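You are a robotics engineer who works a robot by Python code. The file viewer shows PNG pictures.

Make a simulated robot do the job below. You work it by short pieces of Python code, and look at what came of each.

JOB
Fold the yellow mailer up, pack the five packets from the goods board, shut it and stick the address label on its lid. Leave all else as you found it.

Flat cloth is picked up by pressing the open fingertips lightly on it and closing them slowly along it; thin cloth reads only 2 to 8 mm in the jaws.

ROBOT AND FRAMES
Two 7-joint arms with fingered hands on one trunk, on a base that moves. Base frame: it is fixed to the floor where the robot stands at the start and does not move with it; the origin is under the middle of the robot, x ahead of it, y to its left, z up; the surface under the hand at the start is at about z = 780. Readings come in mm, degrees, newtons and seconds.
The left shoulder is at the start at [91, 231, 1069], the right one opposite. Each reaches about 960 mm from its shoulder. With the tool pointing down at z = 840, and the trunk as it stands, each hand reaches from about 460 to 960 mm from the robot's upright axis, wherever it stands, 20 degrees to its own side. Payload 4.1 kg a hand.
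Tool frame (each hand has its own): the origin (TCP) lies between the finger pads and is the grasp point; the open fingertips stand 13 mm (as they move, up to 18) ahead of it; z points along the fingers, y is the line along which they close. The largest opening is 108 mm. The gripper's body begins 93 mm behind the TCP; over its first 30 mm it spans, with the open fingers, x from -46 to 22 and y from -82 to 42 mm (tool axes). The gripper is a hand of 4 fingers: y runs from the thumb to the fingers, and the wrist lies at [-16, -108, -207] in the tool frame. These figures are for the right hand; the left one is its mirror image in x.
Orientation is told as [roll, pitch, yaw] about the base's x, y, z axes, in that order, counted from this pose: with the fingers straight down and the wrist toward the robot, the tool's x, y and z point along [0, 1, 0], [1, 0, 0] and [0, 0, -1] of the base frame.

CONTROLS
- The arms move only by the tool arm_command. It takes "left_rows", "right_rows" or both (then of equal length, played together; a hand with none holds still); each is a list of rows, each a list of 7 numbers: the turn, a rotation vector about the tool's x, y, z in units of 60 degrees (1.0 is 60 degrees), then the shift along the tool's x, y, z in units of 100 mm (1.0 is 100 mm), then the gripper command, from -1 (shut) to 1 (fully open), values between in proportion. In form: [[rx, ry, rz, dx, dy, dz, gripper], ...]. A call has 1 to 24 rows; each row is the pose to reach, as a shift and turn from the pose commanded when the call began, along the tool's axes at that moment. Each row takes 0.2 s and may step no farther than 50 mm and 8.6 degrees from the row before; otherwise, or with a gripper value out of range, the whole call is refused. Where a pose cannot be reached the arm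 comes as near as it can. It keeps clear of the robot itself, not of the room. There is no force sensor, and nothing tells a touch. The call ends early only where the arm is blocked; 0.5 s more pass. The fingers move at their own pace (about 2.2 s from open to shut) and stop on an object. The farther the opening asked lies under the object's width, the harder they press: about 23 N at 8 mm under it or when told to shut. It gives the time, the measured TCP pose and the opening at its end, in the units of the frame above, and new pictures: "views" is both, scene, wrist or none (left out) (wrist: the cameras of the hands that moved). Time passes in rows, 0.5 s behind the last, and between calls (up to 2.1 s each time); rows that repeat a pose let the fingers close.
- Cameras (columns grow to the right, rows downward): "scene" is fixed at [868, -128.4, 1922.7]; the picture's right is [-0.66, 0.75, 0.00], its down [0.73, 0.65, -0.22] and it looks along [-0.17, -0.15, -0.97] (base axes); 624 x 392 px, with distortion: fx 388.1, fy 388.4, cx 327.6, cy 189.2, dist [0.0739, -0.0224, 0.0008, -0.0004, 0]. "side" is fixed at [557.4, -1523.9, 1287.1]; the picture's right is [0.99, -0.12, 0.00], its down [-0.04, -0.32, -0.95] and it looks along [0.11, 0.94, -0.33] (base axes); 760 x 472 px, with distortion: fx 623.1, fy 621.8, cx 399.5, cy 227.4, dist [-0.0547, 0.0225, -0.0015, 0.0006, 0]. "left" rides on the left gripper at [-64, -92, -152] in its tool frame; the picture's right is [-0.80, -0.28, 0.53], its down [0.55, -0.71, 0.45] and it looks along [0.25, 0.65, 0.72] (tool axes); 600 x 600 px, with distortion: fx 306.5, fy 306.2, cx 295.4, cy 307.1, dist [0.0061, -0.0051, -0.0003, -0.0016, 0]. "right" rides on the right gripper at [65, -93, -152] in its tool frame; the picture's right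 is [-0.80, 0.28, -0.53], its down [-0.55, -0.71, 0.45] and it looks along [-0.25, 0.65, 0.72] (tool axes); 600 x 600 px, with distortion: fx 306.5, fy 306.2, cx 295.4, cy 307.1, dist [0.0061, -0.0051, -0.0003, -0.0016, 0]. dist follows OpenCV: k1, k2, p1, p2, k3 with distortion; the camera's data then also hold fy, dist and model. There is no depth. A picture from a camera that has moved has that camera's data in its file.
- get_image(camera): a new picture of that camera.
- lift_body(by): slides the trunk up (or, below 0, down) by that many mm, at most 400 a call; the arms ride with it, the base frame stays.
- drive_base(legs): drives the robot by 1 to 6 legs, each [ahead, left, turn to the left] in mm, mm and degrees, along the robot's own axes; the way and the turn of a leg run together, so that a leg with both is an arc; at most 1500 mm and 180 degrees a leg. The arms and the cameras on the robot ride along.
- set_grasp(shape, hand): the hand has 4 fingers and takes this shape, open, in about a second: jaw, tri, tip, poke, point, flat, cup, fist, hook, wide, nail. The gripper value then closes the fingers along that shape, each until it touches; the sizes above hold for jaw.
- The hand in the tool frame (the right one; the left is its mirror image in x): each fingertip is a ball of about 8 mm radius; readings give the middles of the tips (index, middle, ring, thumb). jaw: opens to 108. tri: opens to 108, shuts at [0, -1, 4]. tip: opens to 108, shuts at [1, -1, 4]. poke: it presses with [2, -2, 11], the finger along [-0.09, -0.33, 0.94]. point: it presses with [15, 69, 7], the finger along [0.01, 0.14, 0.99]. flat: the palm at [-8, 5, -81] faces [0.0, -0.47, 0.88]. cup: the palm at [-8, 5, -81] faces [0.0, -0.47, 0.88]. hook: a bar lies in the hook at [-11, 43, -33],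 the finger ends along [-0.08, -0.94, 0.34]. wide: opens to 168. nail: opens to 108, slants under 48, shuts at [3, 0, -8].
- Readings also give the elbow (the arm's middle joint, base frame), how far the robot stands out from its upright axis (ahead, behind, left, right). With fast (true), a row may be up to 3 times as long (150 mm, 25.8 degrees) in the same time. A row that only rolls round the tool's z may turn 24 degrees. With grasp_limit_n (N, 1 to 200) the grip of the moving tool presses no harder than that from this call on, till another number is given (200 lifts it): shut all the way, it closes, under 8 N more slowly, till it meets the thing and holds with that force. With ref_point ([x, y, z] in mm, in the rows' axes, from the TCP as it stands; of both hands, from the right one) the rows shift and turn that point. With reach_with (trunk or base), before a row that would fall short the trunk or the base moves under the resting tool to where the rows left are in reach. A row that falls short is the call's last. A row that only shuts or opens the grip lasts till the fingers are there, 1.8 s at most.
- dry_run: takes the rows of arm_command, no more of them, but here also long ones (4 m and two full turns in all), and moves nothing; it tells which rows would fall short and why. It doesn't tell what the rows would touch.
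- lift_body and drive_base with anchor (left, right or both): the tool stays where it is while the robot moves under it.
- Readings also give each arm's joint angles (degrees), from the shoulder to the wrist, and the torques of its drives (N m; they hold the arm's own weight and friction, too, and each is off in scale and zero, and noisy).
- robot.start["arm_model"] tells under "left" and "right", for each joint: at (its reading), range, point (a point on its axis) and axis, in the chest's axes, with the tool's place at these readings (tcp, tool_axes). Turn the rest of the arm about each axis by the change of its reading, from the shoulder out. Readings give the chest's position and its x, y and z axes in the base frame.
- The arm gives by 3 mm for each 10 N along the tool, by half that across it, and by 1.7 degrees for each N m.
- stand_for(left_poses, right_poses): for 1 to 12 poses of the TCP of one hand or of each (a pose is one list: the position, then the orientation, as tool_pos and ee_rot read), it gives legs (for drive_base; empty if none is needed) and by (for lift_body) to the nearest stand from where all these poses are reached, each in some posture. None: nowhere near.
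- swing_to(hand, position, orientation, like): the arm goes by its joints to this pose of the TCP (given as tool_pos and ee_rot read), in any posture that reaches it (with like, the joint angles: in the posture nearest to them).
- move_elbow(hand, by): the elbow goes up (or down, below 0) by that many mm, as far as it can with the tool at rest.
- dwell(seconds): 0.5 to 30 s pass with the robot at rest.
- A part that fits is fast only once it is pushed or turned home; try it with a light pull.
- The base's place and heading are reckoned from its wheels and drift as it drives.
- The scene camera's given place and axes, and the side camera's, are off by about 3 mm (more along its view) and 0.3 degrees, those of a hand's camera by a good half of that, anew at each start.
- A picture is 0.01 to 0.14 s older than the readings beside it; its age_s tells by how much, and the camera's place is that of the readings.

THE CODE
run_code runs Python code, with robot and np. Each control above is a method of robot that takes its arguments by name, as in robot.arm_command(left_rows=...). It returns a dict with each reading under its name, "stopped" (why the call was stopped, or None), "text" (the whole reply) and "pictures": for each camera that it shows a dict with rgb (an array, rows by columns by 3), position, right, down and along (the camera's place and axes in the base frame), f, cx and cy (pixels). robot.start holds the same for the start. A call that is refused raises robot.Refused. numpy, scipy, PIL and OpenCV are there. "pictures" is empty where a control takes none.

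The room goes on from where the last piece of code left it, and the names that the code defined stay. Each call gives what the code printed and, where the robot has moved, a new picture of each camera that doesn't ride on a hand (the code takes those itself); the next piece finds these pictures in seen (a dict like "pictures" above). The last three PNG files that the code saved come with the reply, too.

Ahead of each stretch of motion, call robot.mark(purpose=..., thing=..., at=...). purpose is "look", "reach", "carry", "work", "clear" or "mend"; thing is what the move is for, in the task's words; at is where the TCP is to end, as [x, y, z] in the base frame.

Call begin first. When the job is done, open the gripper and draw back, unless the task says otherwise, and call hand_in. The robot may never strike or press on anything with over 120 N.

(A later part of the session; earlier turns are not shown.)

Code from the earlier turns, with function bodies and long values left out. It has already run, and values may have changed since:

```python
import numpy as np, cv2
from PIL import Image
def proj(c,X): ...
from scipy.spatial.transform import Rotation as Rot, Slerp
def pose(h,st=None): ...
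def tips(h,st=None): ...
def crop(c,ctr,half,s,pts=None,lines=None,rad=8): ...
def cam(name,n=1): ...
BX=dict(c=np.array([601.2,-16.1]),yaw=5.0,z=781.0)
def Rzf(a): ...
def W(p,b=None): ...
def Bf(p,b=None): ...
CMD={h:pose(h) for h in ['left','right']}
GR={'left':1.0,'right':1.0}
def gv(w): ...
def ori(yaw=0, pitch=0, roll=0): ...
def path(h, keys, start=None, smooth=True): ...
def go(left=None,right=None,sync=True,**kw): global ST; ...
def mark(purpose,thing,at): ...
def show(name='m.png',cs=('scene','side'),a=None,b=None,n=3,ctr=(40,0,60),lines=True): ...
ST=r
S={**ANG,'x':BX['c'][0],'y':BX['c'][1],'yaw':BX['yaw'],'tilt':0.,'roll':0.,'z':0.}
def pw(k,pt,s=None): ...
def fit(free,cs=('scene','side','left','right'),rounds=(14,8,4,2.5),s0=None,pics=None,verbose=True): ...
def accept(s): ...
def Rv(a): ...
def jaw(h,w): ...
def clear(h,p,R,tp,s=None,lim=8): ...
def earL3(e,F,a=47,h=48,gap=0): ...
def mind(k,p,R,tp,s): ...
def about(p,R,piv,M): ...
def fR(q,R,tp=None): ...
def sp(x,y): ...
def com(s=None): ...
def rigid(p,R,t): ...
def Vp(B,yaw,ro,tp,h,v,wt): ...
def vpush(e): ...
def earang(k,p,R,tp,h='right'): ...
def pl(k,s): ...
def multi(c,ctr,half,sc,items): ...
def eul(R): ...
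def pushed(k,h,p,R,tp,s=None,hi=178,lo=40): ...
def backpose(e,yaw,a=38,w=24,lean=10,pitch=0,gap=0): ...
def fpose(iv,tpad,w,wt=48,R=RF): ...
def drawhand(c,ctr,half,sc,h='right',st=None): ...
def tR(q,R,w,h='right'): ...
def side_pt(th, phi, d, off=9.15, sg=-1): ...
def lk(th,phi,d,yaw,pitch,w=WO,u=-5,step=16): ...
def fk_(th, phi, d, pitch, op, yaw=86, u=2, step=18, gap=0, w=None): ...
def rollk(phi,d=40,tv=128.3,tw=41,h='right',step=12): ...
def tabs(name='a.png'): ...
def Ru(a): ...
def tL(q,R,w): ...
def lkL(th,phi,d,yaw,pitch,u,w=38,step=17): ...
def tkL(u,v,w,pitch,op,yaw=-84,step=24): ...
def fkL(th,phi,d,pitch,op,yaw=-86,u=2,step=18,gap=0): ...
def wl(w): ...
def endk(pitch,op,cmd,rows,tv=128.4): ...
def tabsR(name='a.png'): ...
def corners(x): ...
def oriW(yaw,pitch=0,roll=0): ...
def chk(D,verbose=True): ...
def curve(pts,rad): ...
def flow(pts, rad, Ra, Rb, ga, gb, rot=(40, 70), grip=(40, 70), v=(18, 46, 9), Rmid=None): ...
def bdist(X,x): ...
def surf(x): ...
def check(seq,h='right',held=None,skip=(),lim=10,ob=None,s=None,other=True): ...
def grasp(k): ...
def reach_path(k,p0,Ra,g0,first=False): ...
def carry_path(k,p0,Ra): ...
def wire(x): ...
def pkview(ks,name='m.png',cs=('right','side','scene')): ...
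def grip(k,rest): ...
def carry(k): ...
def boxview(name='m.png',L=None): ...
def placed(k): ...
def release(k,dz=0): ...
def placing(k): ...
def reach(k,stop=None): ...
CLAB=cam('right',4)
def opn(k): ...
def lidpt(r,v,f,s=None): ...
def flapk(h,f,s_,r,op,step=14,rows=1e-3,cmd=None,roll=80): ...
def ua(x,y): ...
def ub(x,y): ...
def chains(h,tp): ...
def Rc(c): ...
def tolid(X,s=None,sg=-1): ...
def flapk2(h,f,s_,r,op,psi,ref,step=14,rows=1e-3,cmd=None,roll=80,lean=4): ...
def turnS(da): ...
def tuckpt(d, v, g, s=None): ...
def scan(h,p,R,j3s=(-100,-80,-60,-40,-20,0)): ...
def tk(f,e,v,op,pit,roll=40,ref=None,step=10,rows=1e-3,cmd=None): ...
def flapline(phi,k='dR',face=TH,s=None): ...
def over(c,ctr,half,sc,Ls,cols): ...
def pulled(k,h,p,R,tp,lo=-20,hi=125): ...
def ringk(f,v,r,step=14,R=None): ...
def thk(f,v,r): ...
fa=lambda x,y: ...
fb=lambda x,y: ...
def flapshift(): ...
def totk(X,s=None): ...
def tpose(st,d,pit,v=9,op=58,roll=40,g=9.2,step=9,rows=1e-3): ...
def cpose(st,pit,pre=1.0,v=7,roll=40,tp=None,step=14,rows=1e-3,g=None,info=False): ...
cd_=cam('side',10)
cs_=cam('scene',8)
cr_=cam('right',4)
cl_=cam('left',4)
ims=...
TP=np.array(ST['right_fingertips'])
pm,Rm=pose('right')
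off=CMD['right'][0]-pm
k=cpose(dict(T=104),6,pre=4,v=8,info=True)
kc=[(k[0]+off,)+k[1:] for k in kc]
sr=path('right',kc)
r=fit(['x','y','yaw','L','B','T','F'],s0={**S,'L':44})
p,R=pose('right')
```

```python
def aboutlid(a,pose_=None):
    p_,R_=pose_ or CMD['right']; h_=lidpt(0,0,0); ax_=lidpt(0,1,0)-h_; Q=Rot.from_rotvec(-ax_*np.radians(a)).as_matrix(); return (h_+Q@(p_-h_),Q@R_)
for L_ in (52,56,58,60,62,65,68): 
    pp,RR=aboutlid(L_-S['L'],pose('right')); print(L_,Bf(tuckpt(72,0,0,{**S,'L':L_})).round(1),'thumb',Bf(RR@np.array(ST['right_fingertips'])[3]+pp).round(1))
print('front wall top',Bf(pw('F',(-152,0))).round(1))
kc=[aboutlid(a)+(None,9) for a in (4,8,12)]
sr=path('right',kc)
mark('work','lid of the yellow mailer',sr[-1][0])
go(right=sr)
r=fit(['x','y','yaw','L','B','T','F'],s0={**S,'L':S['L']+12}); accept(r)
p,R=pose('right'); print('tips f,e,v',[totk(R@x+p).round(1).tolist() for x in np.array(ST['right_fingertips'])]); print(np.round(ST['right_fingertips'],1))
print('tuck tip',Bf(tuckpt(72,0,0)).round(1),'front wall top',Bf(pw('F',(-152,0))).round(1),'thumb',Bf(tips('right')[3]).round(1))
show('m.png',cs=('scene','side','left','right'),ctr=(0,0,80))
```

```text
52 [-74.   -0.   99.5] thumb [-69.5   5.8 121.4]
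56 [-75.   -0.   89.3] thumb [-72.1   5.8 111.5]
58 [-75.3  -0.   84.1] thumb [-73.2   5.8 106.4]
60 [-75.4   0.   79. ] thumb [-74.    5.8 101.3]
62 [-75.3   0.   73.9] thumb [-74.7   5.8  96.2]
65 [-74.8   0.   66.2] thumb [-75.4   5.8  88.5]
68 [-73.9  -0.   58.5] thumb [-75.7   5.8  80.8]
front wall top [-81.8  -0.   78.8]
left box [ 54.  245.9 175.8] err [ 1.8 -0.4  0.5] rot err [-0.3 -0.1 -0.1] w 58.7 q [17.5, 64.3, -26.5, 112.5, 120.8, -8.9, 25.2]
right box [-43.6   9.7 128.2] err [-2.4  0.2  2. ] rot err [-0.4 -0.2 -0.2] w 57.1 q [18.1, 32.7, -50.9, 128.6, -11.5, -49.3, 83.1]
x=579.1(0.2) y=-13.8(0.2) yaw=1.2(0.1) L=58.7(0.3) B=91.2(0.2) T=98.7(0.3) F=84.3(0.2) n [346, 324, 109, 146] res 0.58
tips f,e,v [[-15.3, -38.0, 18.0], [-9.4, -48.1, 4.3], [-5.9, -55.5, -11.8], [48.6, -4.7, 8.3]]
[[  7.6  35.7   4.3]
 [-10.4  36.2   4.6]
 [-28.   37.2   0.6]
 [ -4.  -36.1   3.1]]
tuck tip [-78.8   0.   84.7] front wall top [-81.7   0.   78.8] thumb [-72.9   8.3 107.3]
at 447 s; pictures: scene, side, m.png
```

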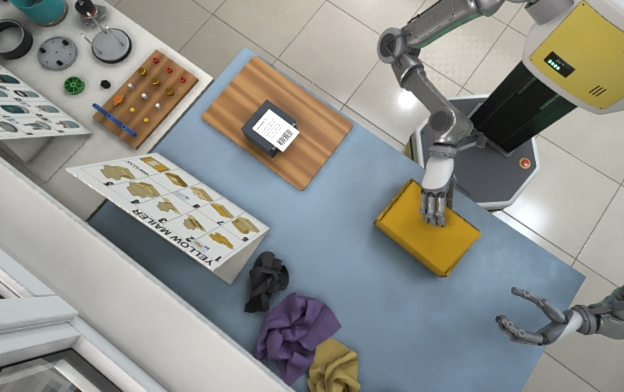

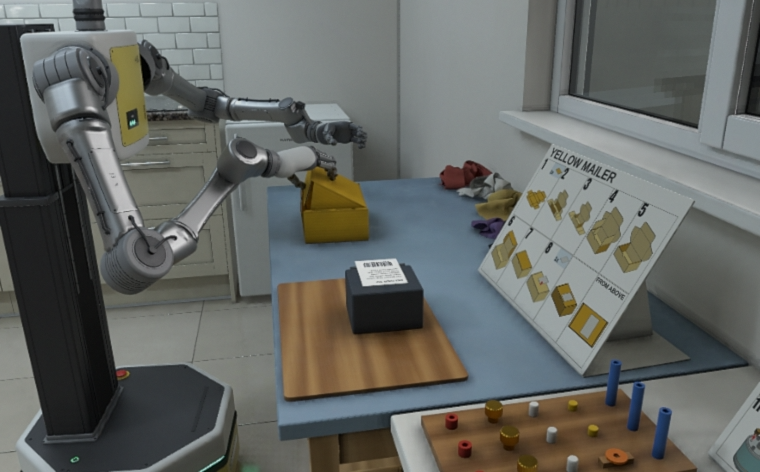

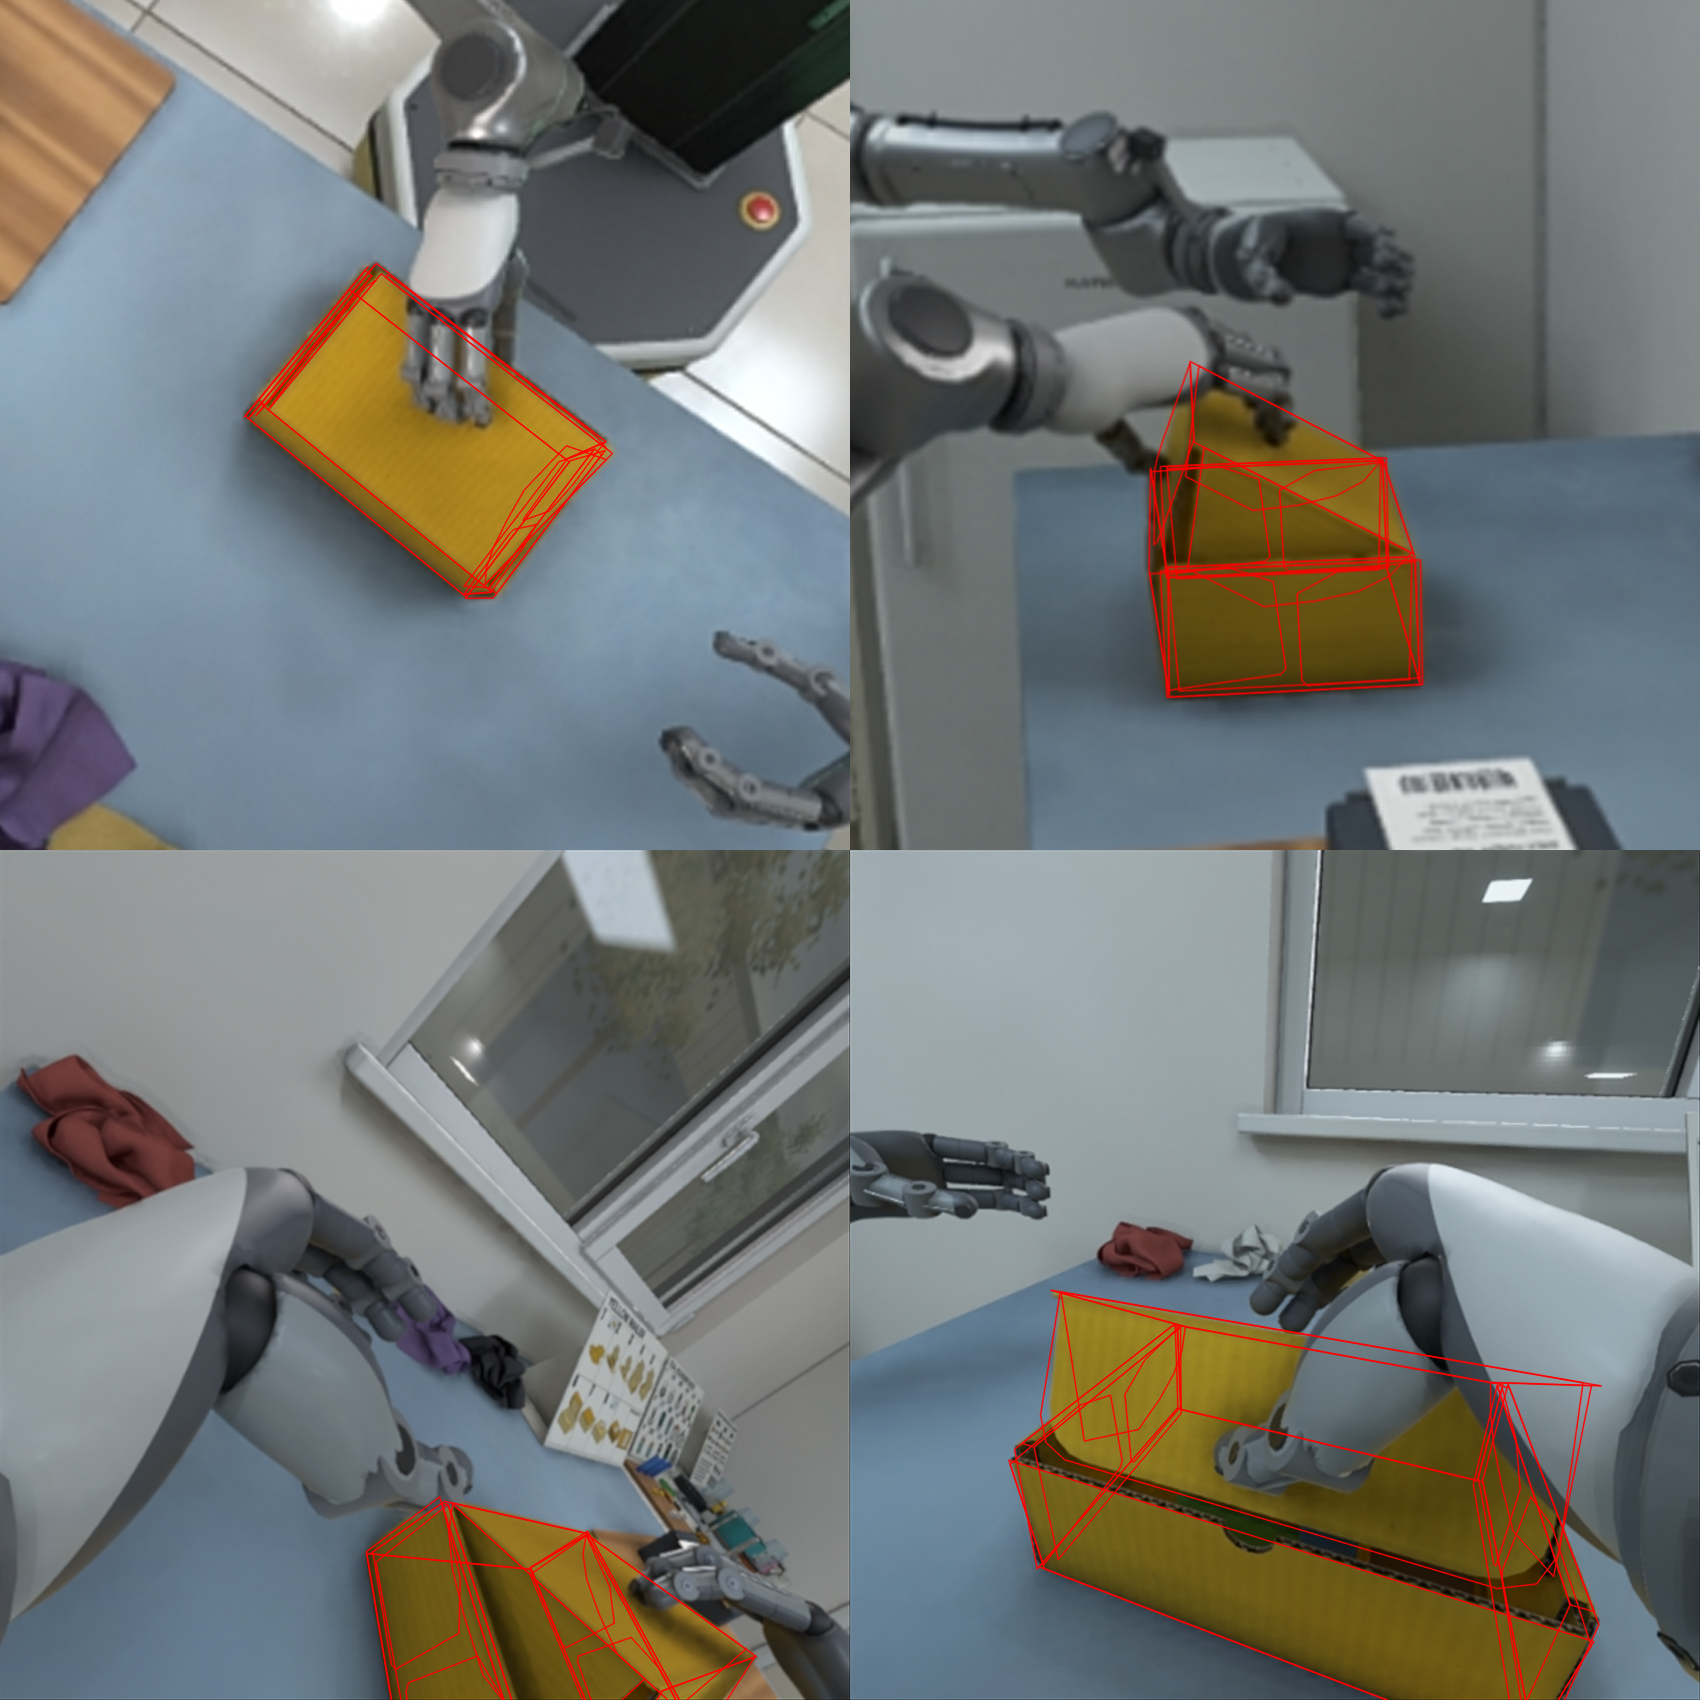

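```python
cd_=cam('side',10); cr_=cam('right',4)
Ls=[flapline(t,'T',0) for t in (99,104,109)]; cols=[(0,255,255),(255,0,0),(0,255,0)]
A=over(cr_,(310,440),(215,110),4.4,Ls,cols)
B_=over(cd_,proj(cd_,W((-70,-100,95))),(30,20),16,Ls,cols); C_=crop(cd_,proj(cd_,W((-70,-100,95))),(29,20),16)[0]
out=np.zeros((A.shape[0]+640,1892,3),np.uint8); out[:A.shape[0],:A.shape[1]]=A; out[A.shape[0]:,:960]=B_; out[A.shape[0]:,960:960+928]=C_
Image.fromarray(out).save('m.png')
for t in (99,104,109): print(t,Bf(tuckpt(72,0,0,{**S,'T':t})).round(1))
```

```text
99 [-78.5   0.   84.6]
104 [-72.6  -0.   82.6]
109 [-66.5  -0.   81.1]
at 447 s; pictures: m.png
```

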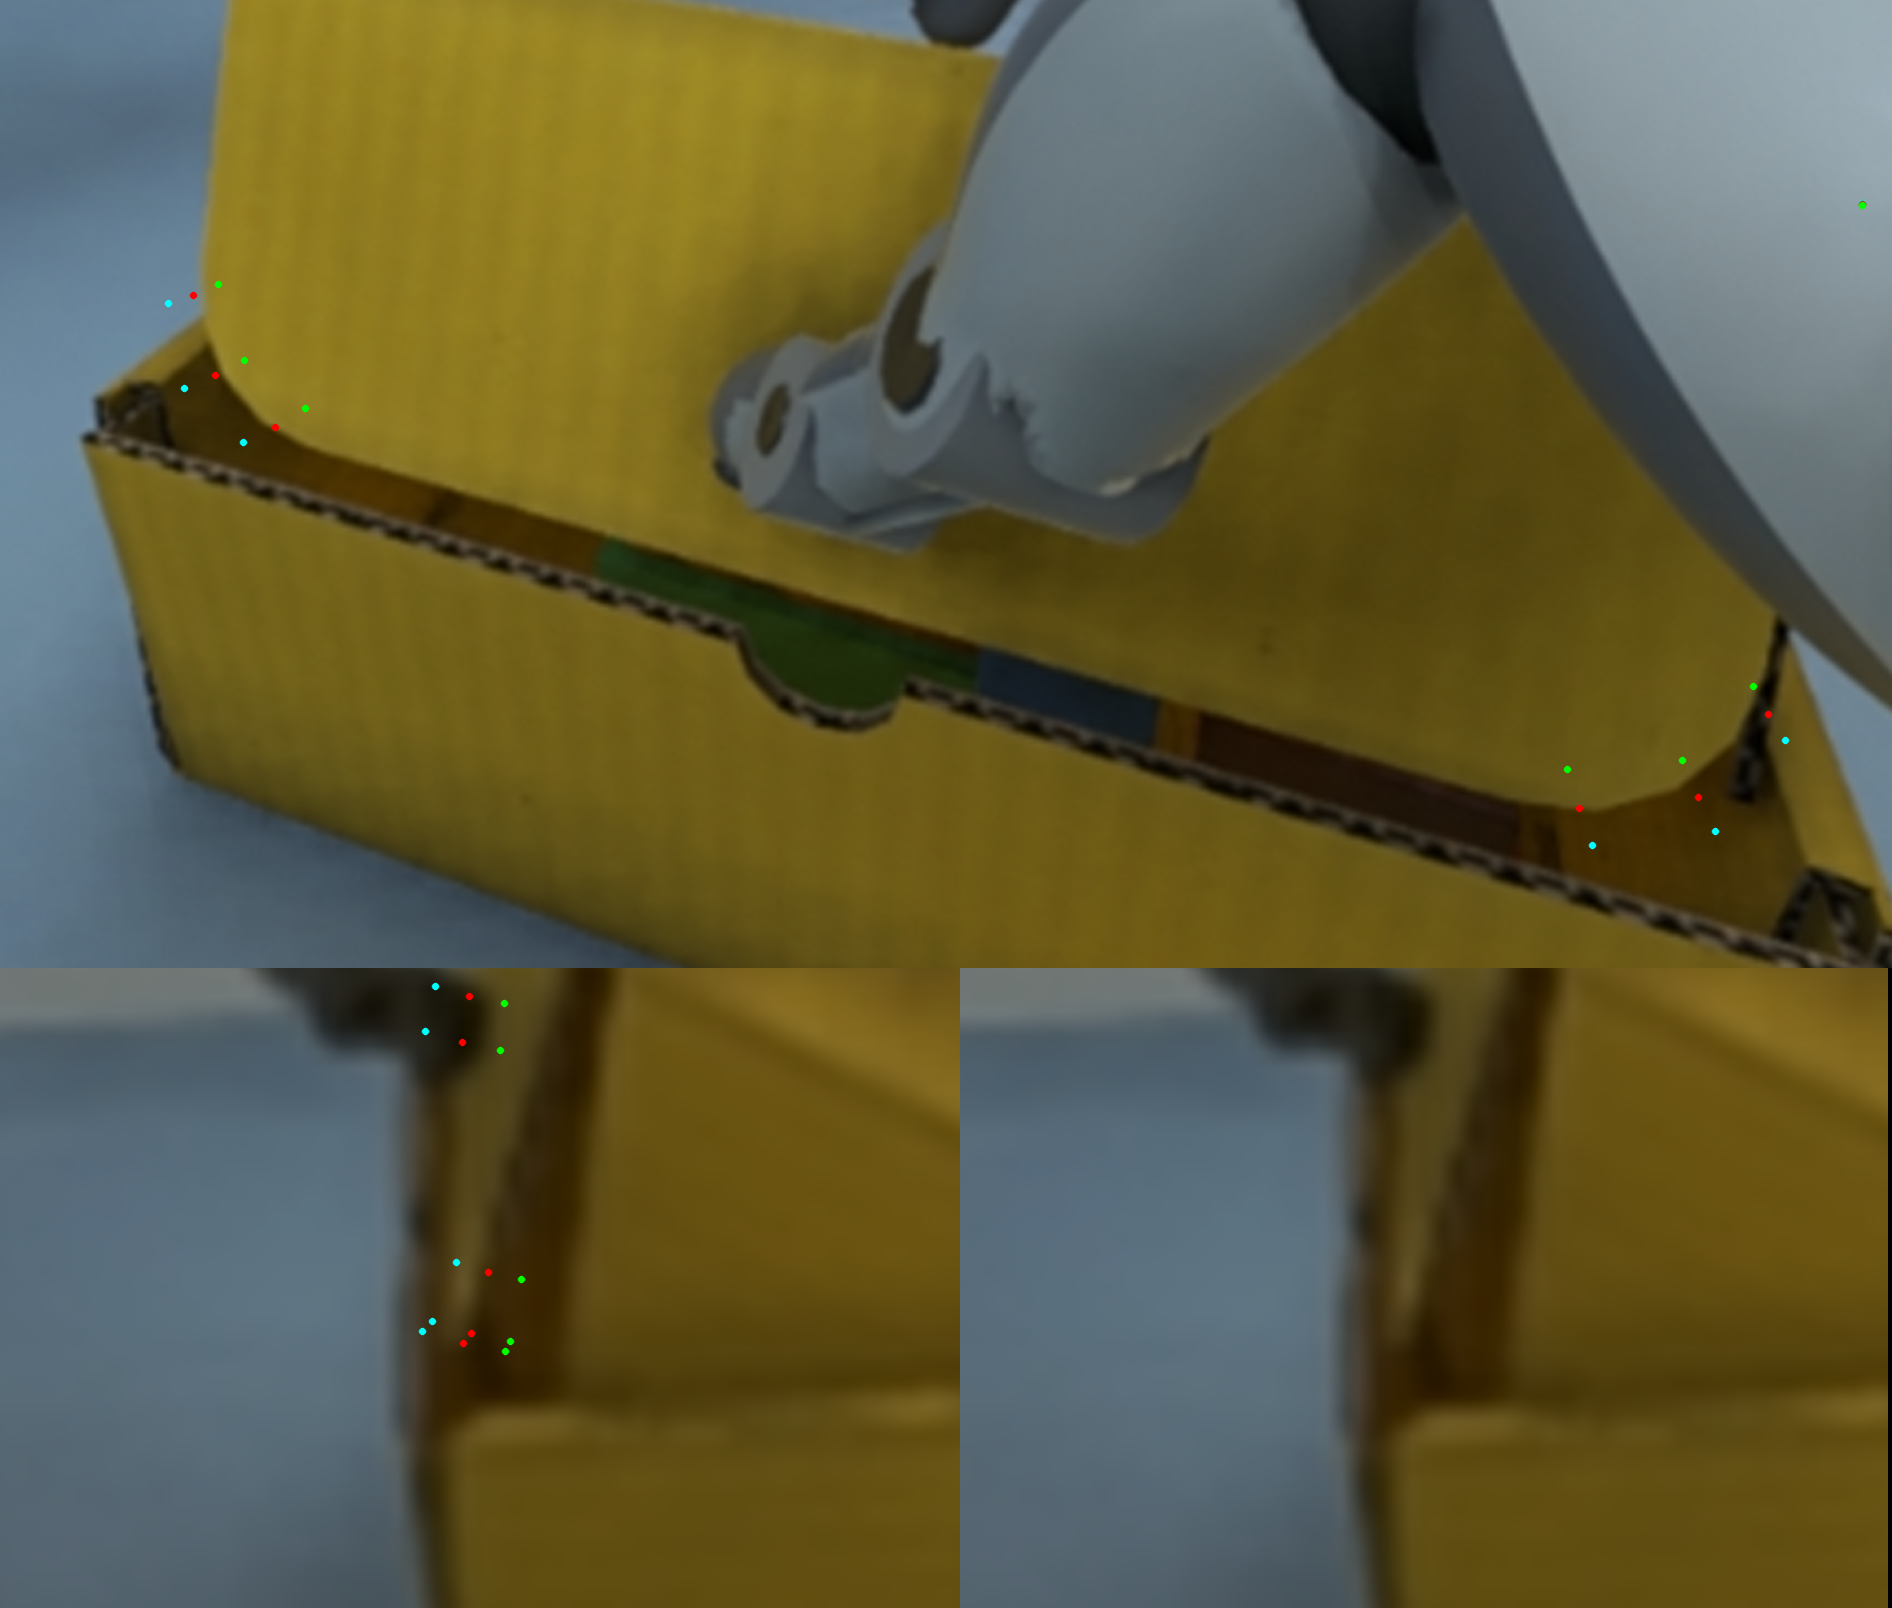

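```python
S['T']=104
pm,Rm=pose('right'); off=CMD['right'][0]-pm
def lpose(L_,r_,pit,op,f=-6.5,v=-12,roll=40,step=12,rows=1e-3,st=None):
    R=Rv(-pit)@ori(0,0,roll); return (lidpt(r_,v,f,{**S,'L':L_,**(st or {})})-R@jaw('right',op)[2]+off,R,gv(op),step,rows)
L0=S['L']
k1=aboutlid(5.5)+(None,8)
k2=lpose(L0+7,89,24,78,rows=3); k3=lpose(L0+13,89,23,78,f=-7)
sr=path('right',[k1,k2,k3])
for k in sr: 
    t=jaw('right',(k[2]+1)*54); print(Bf(k[1]@t[3]+k[0]-off).round(0),Bf(k[1]@t[2]+k[0]-off).round(0),[c for c in clear('right',k[0]-off,k[1],t,{'L':88,'T':90},lim=10)])
mark('work','tuck flap of the yellow mailer',sr[-1][0])
go(right=sr)
r=fit(['x','y','yaw','L','B','F'],s0={**S,'L':L0+13,'T':96}); accept(r)
p,R=pose('right'); print('tips f,e,v',[totk(R@x+p).round(1).tolist() for x in np.array(ST['right_fingertips'])]); print(np.round(ST['right_fingertips'],1))
show('m.png',cs=('scene','side','left','right'),ctr=(0,0,80))
```

```text
[-75.   8. 100.] [ -4. -12. 124.] ['L:thumb3.0 10']
[-78.   8.  94.] [ -6. -12. 121.] ['F:thumb3.0 7', 'L:thumb3.0 5', 'T:thumb3.0 6']
[-84.   8.  94.] [ -6. -12. 121.] ['F:thumb3.0 7', 'L:thumb3.0 9', 'T:thumb3.0 9']
[-90.   8.  94.] [ -7. -12. 121.] ['F:thumb3.0 9']
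[-97.   7.  95.] [ -7. -12. 120.] []
[-102.    7.   88.] [-11. -12. 112.] []
left box [ 54.2 245.5 175.8] err [ 1.7 -0.6  0.5] rot err [-0.3 -0.1 -0.1] w 58.7 q [17.5, 64.3, -26.5, 112.6, 120.8, -8.9, 25.2]
right box [-58.8   8.7 109.2] err [-0.4 -0.9  0.3] rot err [-0.3 -0.1 -0.2] w 77.1 q [16.6, 32.8, -51.9, 129.9, -9.7, -51.5, 83.1]
x=578.4(0.2) y=-13.6(0.2) yaw=1.3(0.1) L=70.9(0.3) B=91.0(0.2) F=84.3(0.2) n [336, 340, 106, 181] res 0.63
tips f,e,v [[-20.4, -44.2, 17.5], [-11.6, -51.8, 3.4], [-8.0, -59.2, -11.5], [46.3, 19.9, 6.7]]
[[  8.5  46.6   3.8]
 [ -9.8  46.5   3.8]
 [-26.1  49.7   0.1]
 [ -5.  -45.6   2.8]]
at 449 s; pictures: scene, side, m.png
```

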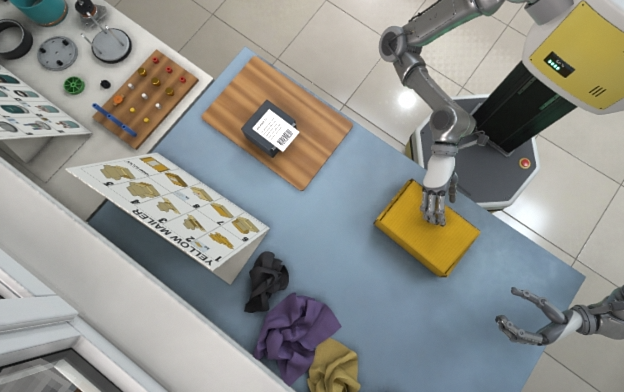

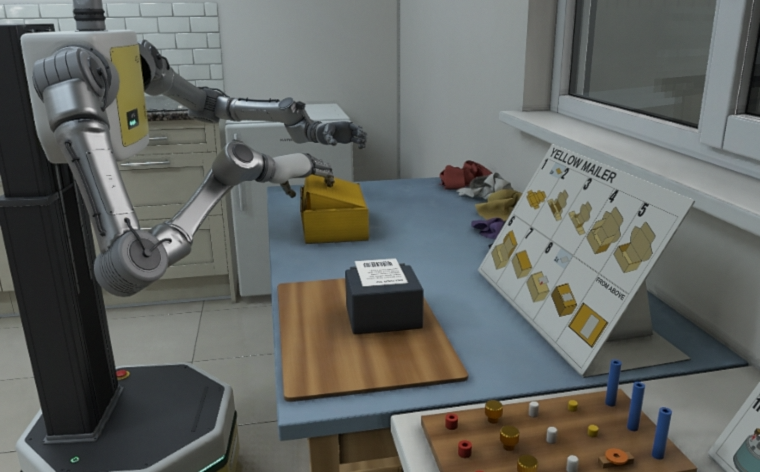

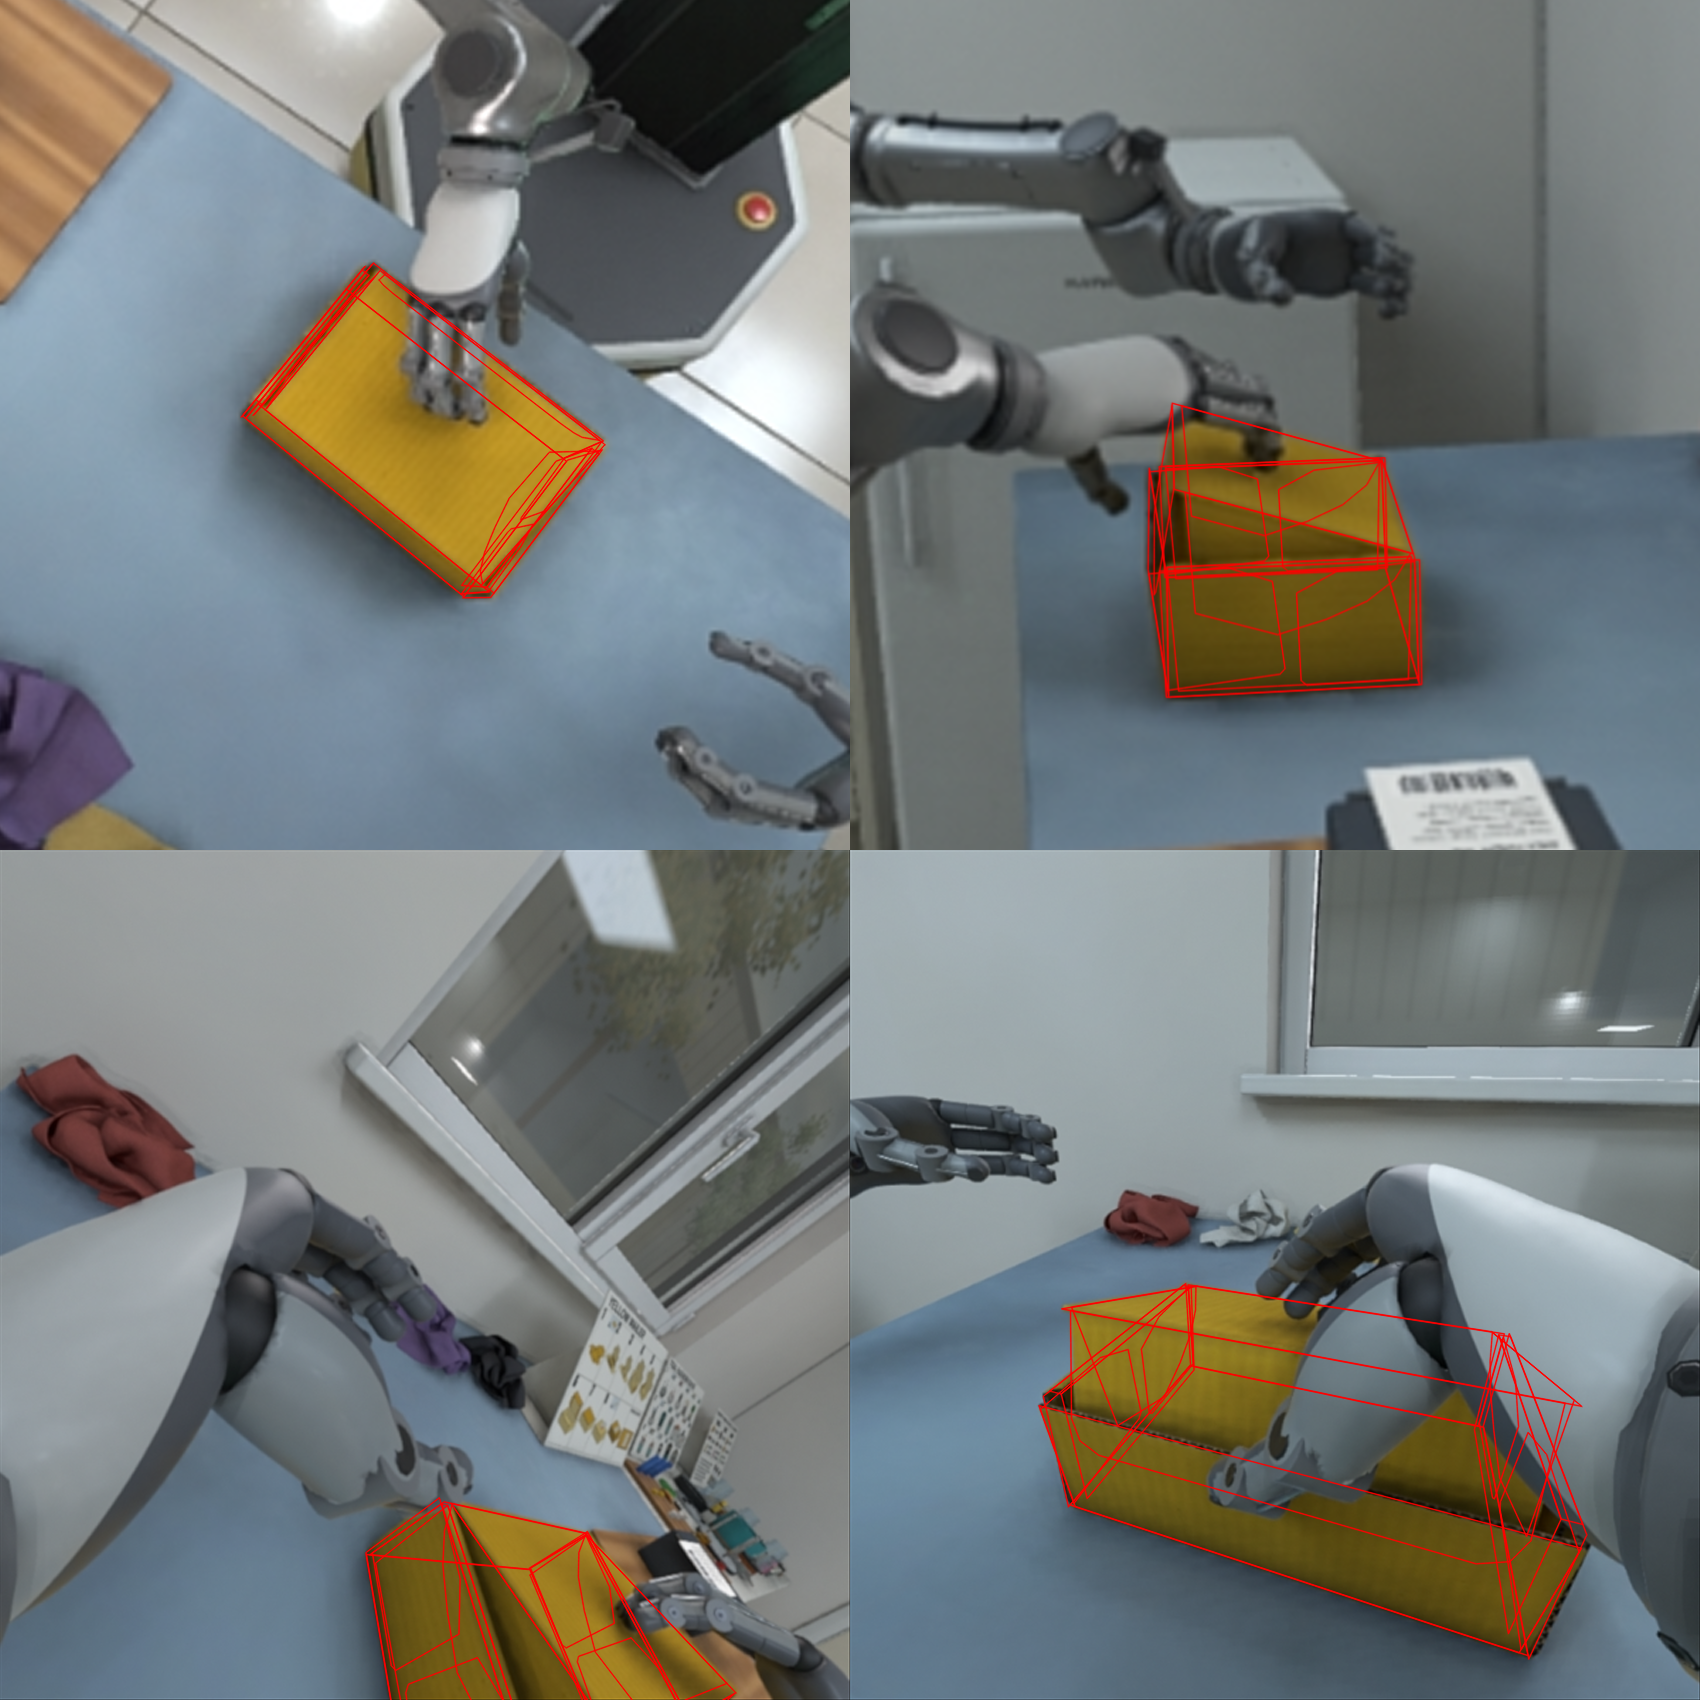

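```python
S['T']=96
pm,Rm=pose('right'); off=CMD['right'][0]-pm; TP=np.array(ST['right_fingertips'])
def lp(L_,f=-8,r_=85.3,pit=23,step=7):
    R=CMD['right'][1]; return (lidpt(r_,-11.5,f,{**S,'L':L_})-R@TP[2]+off,R,None,step)
sr=path('right',[lp(77),lp(82.5)])
mark('work','lid of the yellow mailer',sr[-1][0])
go(right=sr)
r=fit(['x','y','yaw','L','B','F'],s0={**S,'L':81,'T':92}); accept(r)
p,R=pose('right'); print('tips f,e,v',[totk(R@x+p).round(1).tolist() for x in np.array(ST['right_fingertips'])]); print(np.round(ST['right_fingertips'],1))
show('m.png',cs=('side','right'),ctr=(0,0,60))
```

```text
left box [ 55.4 245.2 175.8] err [ 1.8 -0.6  0.5] rot err [-0.3 -0.1 -0.1] w 58.7 q [17.5, 64.3, -26.5, 112.6, 120.8, -8.9, 25.2]
right box [-63.9   8.4  92.8] err [-0.8 -1.1  0.2] rot err [-0.3 -0.1 -0.1] w 77.5 q [14.4, 32.2, -52.2, 128.6, -11.5, -49.2, 82.8]
x=579.5(0.2) y=-14.1(0.2) yaw=1.3(0.1) L=80.9(0.3) B=91.6(0.2) F=83.9(0.2) n [323, 364, 104, 187] res 0.66
tips f,e,v [[-21.6, -45.9, 17.8], [-11.5, -51.8, 3.7], [-5.0, -55.9, -11.8], [32.6, 29.7, 7.0]]
[[  8.5  46.6   3.8]
 [ -9.8  46.5   3.8]
 [-26.7  46.7  -0.2]
 [ -5.  -46.1   3.3]]
at 450 s; pictures: scene, side, m.png
```

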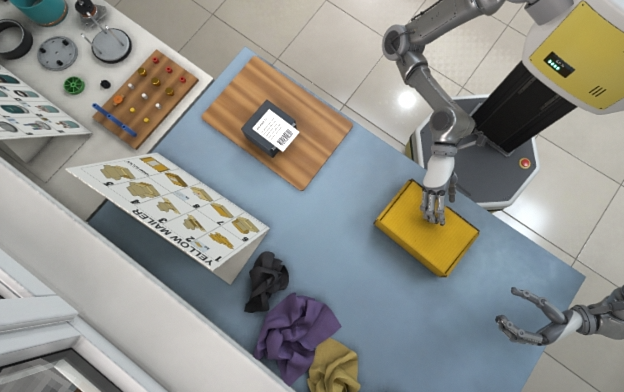

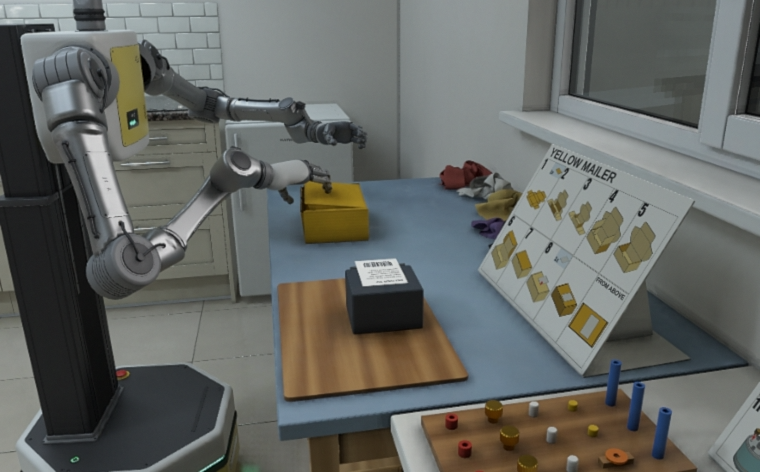

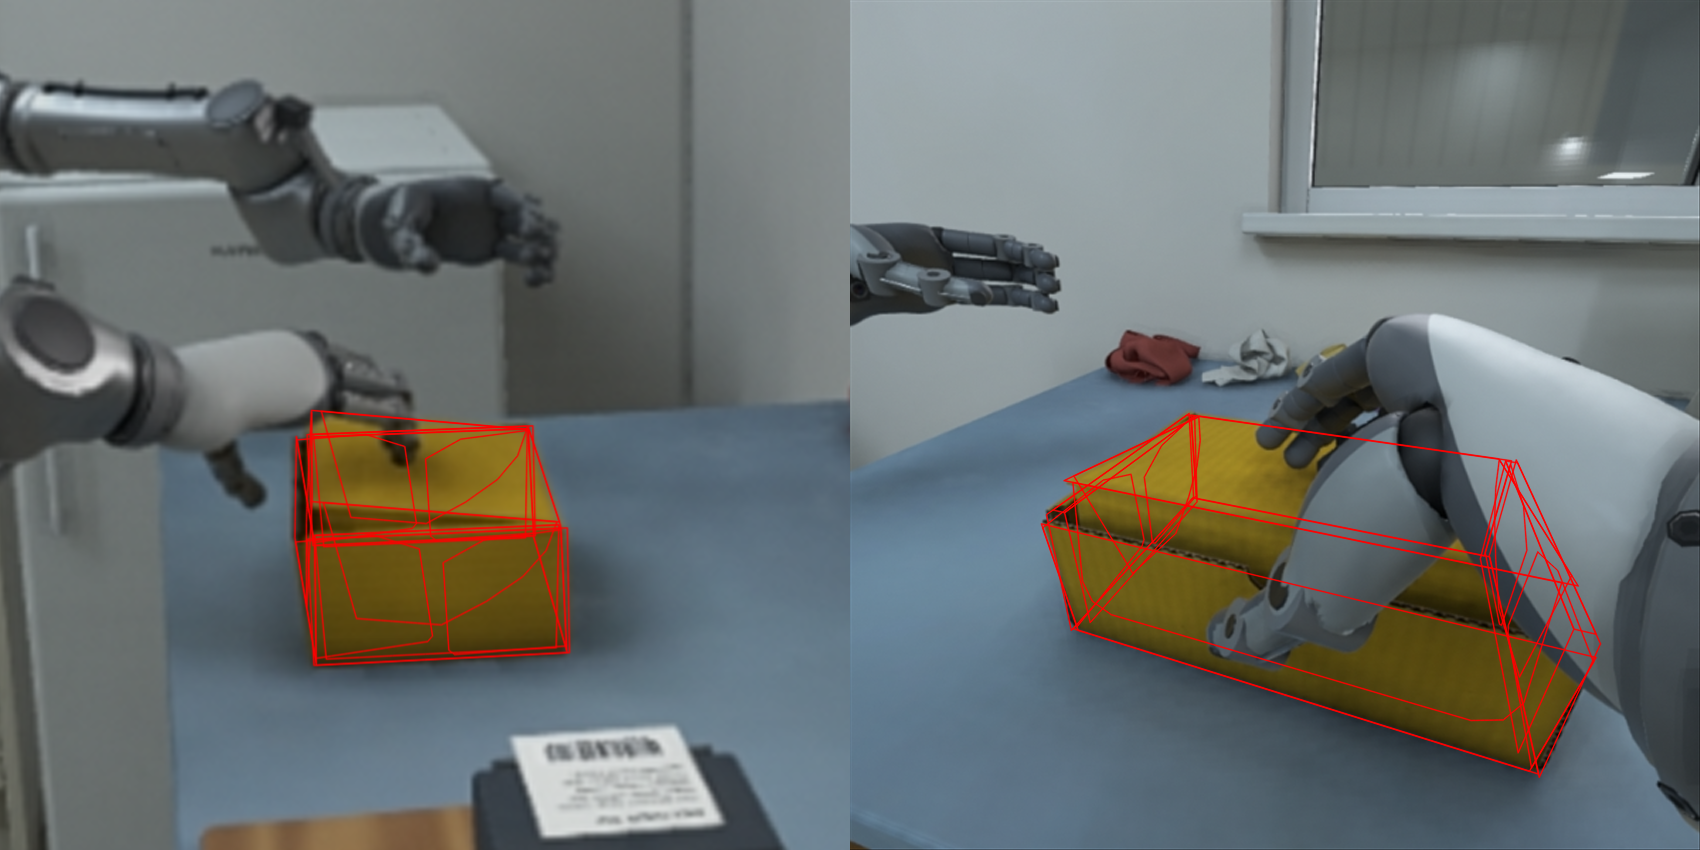

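```python
p0,R0_=CMD['right']; u_=Rzf(BX['yaw'])@np.array([1.,0,0])
sr=[(p0+[0,0,-dz]-u_*du,R0_,GR['right']) for dz,du in ((6,1),(10,1.6),(12.5,1.8))]
mark('work','lid of the yellow mailer',sr[-1][0])
go(right=sr)
r=fit(['x','y','yaw','L','B','F'],s0={**S,'L':88,'T':89}); accept(r)
print('ring',Bf(tips('right')[2]).round(1)); print(np.round(ST['right_fingertips'],1))
cd_=cam('side',10); cr_=cam('right',4)
A=crop(cr_,(330,430),(215,135),4.4)[0]; B_=crop(cd_,proj(cd_,W((0,-60,70))),(59,25),16)[0]
out=np.zeros((A.shape[0]+B_.shape[0],1892,3),np.uint8); out[:A.shape[0],:A.shape[1]]=A; out[A.shape[0]:,:B_.shape[1]]=B_
Image.fromarray(out).save('m.png')
```

```text
left box [ 53.8 245.6 175.8] err [ 1.7 -0.8  0.5] rot err [-0.3 -0.1 -0.1] w 58.7 q [17.5, 64.3, -26.5, 112.5, 120.8, -8.9, 25.2]
right box [-66.9   8.9  82. ] err [-0.8 -1.   1.9] rot err [-0.2 -0.4 -0. ] w 77.5 q [12.7, 31.6, -52.1, 127.2, -13.1, -47.2, 82.5]
x=578.6(0.2) y=-14.4(0.1) yaw=1.3(0.1) L=83.3(0.4) B=90.6(0.2) F=84.9(0.2) n [319, 362, 97, 175] res 0.59
ring [-16.3 -11.4  85. ]
[[  8.5  46.6   3.8]
 [ -9.8  46.5   3.8]
 [-26.7  46.7  -0.2]
 [ -5.  -46.1   3.3]]
at 451 s; pictures: scene, side, m.png
```

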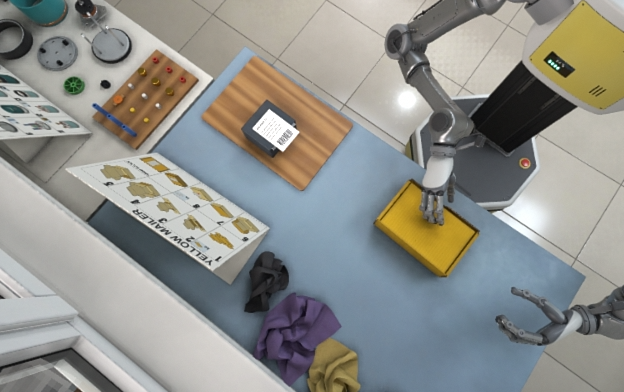

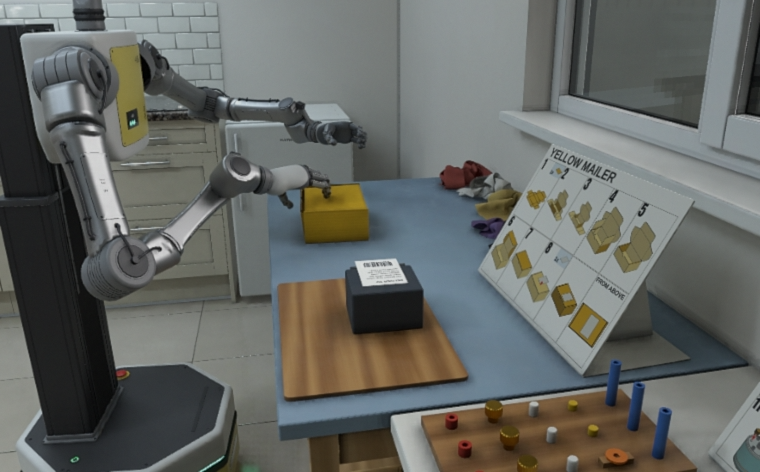

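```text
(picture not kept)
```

```python
p0,R0_=CMD['right']; Rb_=Rzf(BX['yaw'])
sr=[(p0+Rb_@np.array(d,float),R0_,GR['right']) for d in ((0,0,8),(-2,-4,28),(-4,-20,52))]
mark('clear','lid of the yellow mailer',sr[-1][0])
go(right=sr)
cd_=cam('side',10); cr_=cam('right',4)
A=crop(cr_,(300,465),(215,135),4.4)[0]; B_=crop(cd_,proj(cd_,W((0,-60,70))),(59,24),16)[0]
out=np.zeros((A.shape[0]+B_.shape[0],1892,3),np.uint8); out[:A.shape[0],:A.shape[1]]=A; out[A.shape[0]:,:B_.shape[1]]=B_
Image.fromarray(out).save('m.png')
Image.fromarray(cv2.resize(CLAB['rgb'],(1200,1200),interpolation=cv2.INTER_CUBIC)).save('m2.png')
```

```text
left box [ 55.3 245.7 175.6] err [ 1.9 -0.9  0.3] rot err [-0.3 -0.1 -0.1] w 58.7 q [17.5, 64.3, -26.5, 112.6, 120.8, -8.9, 25.2]
right box [-69.8 -10.7 132.1] err [-0.8 -0.9  0. ] rot err [-0.2  0.2  0.1] w 77.5 q [16.6, 36.4, -50.3, 135.1, -6.6, -54.0, 83.2]
at 452 s; pictures: scene, side, m.png, m2.png
```

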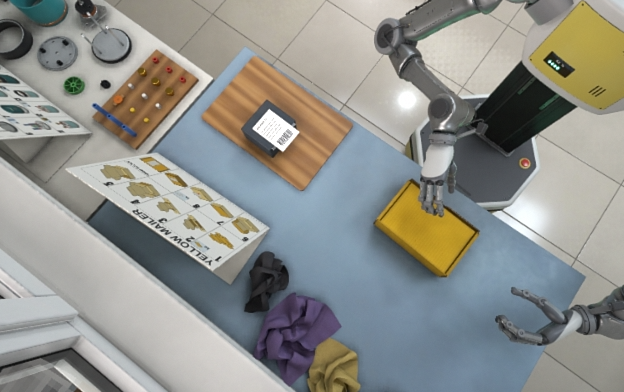

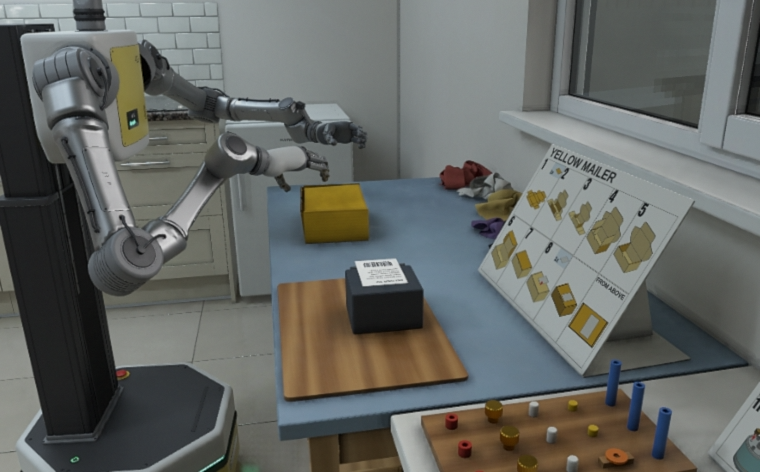

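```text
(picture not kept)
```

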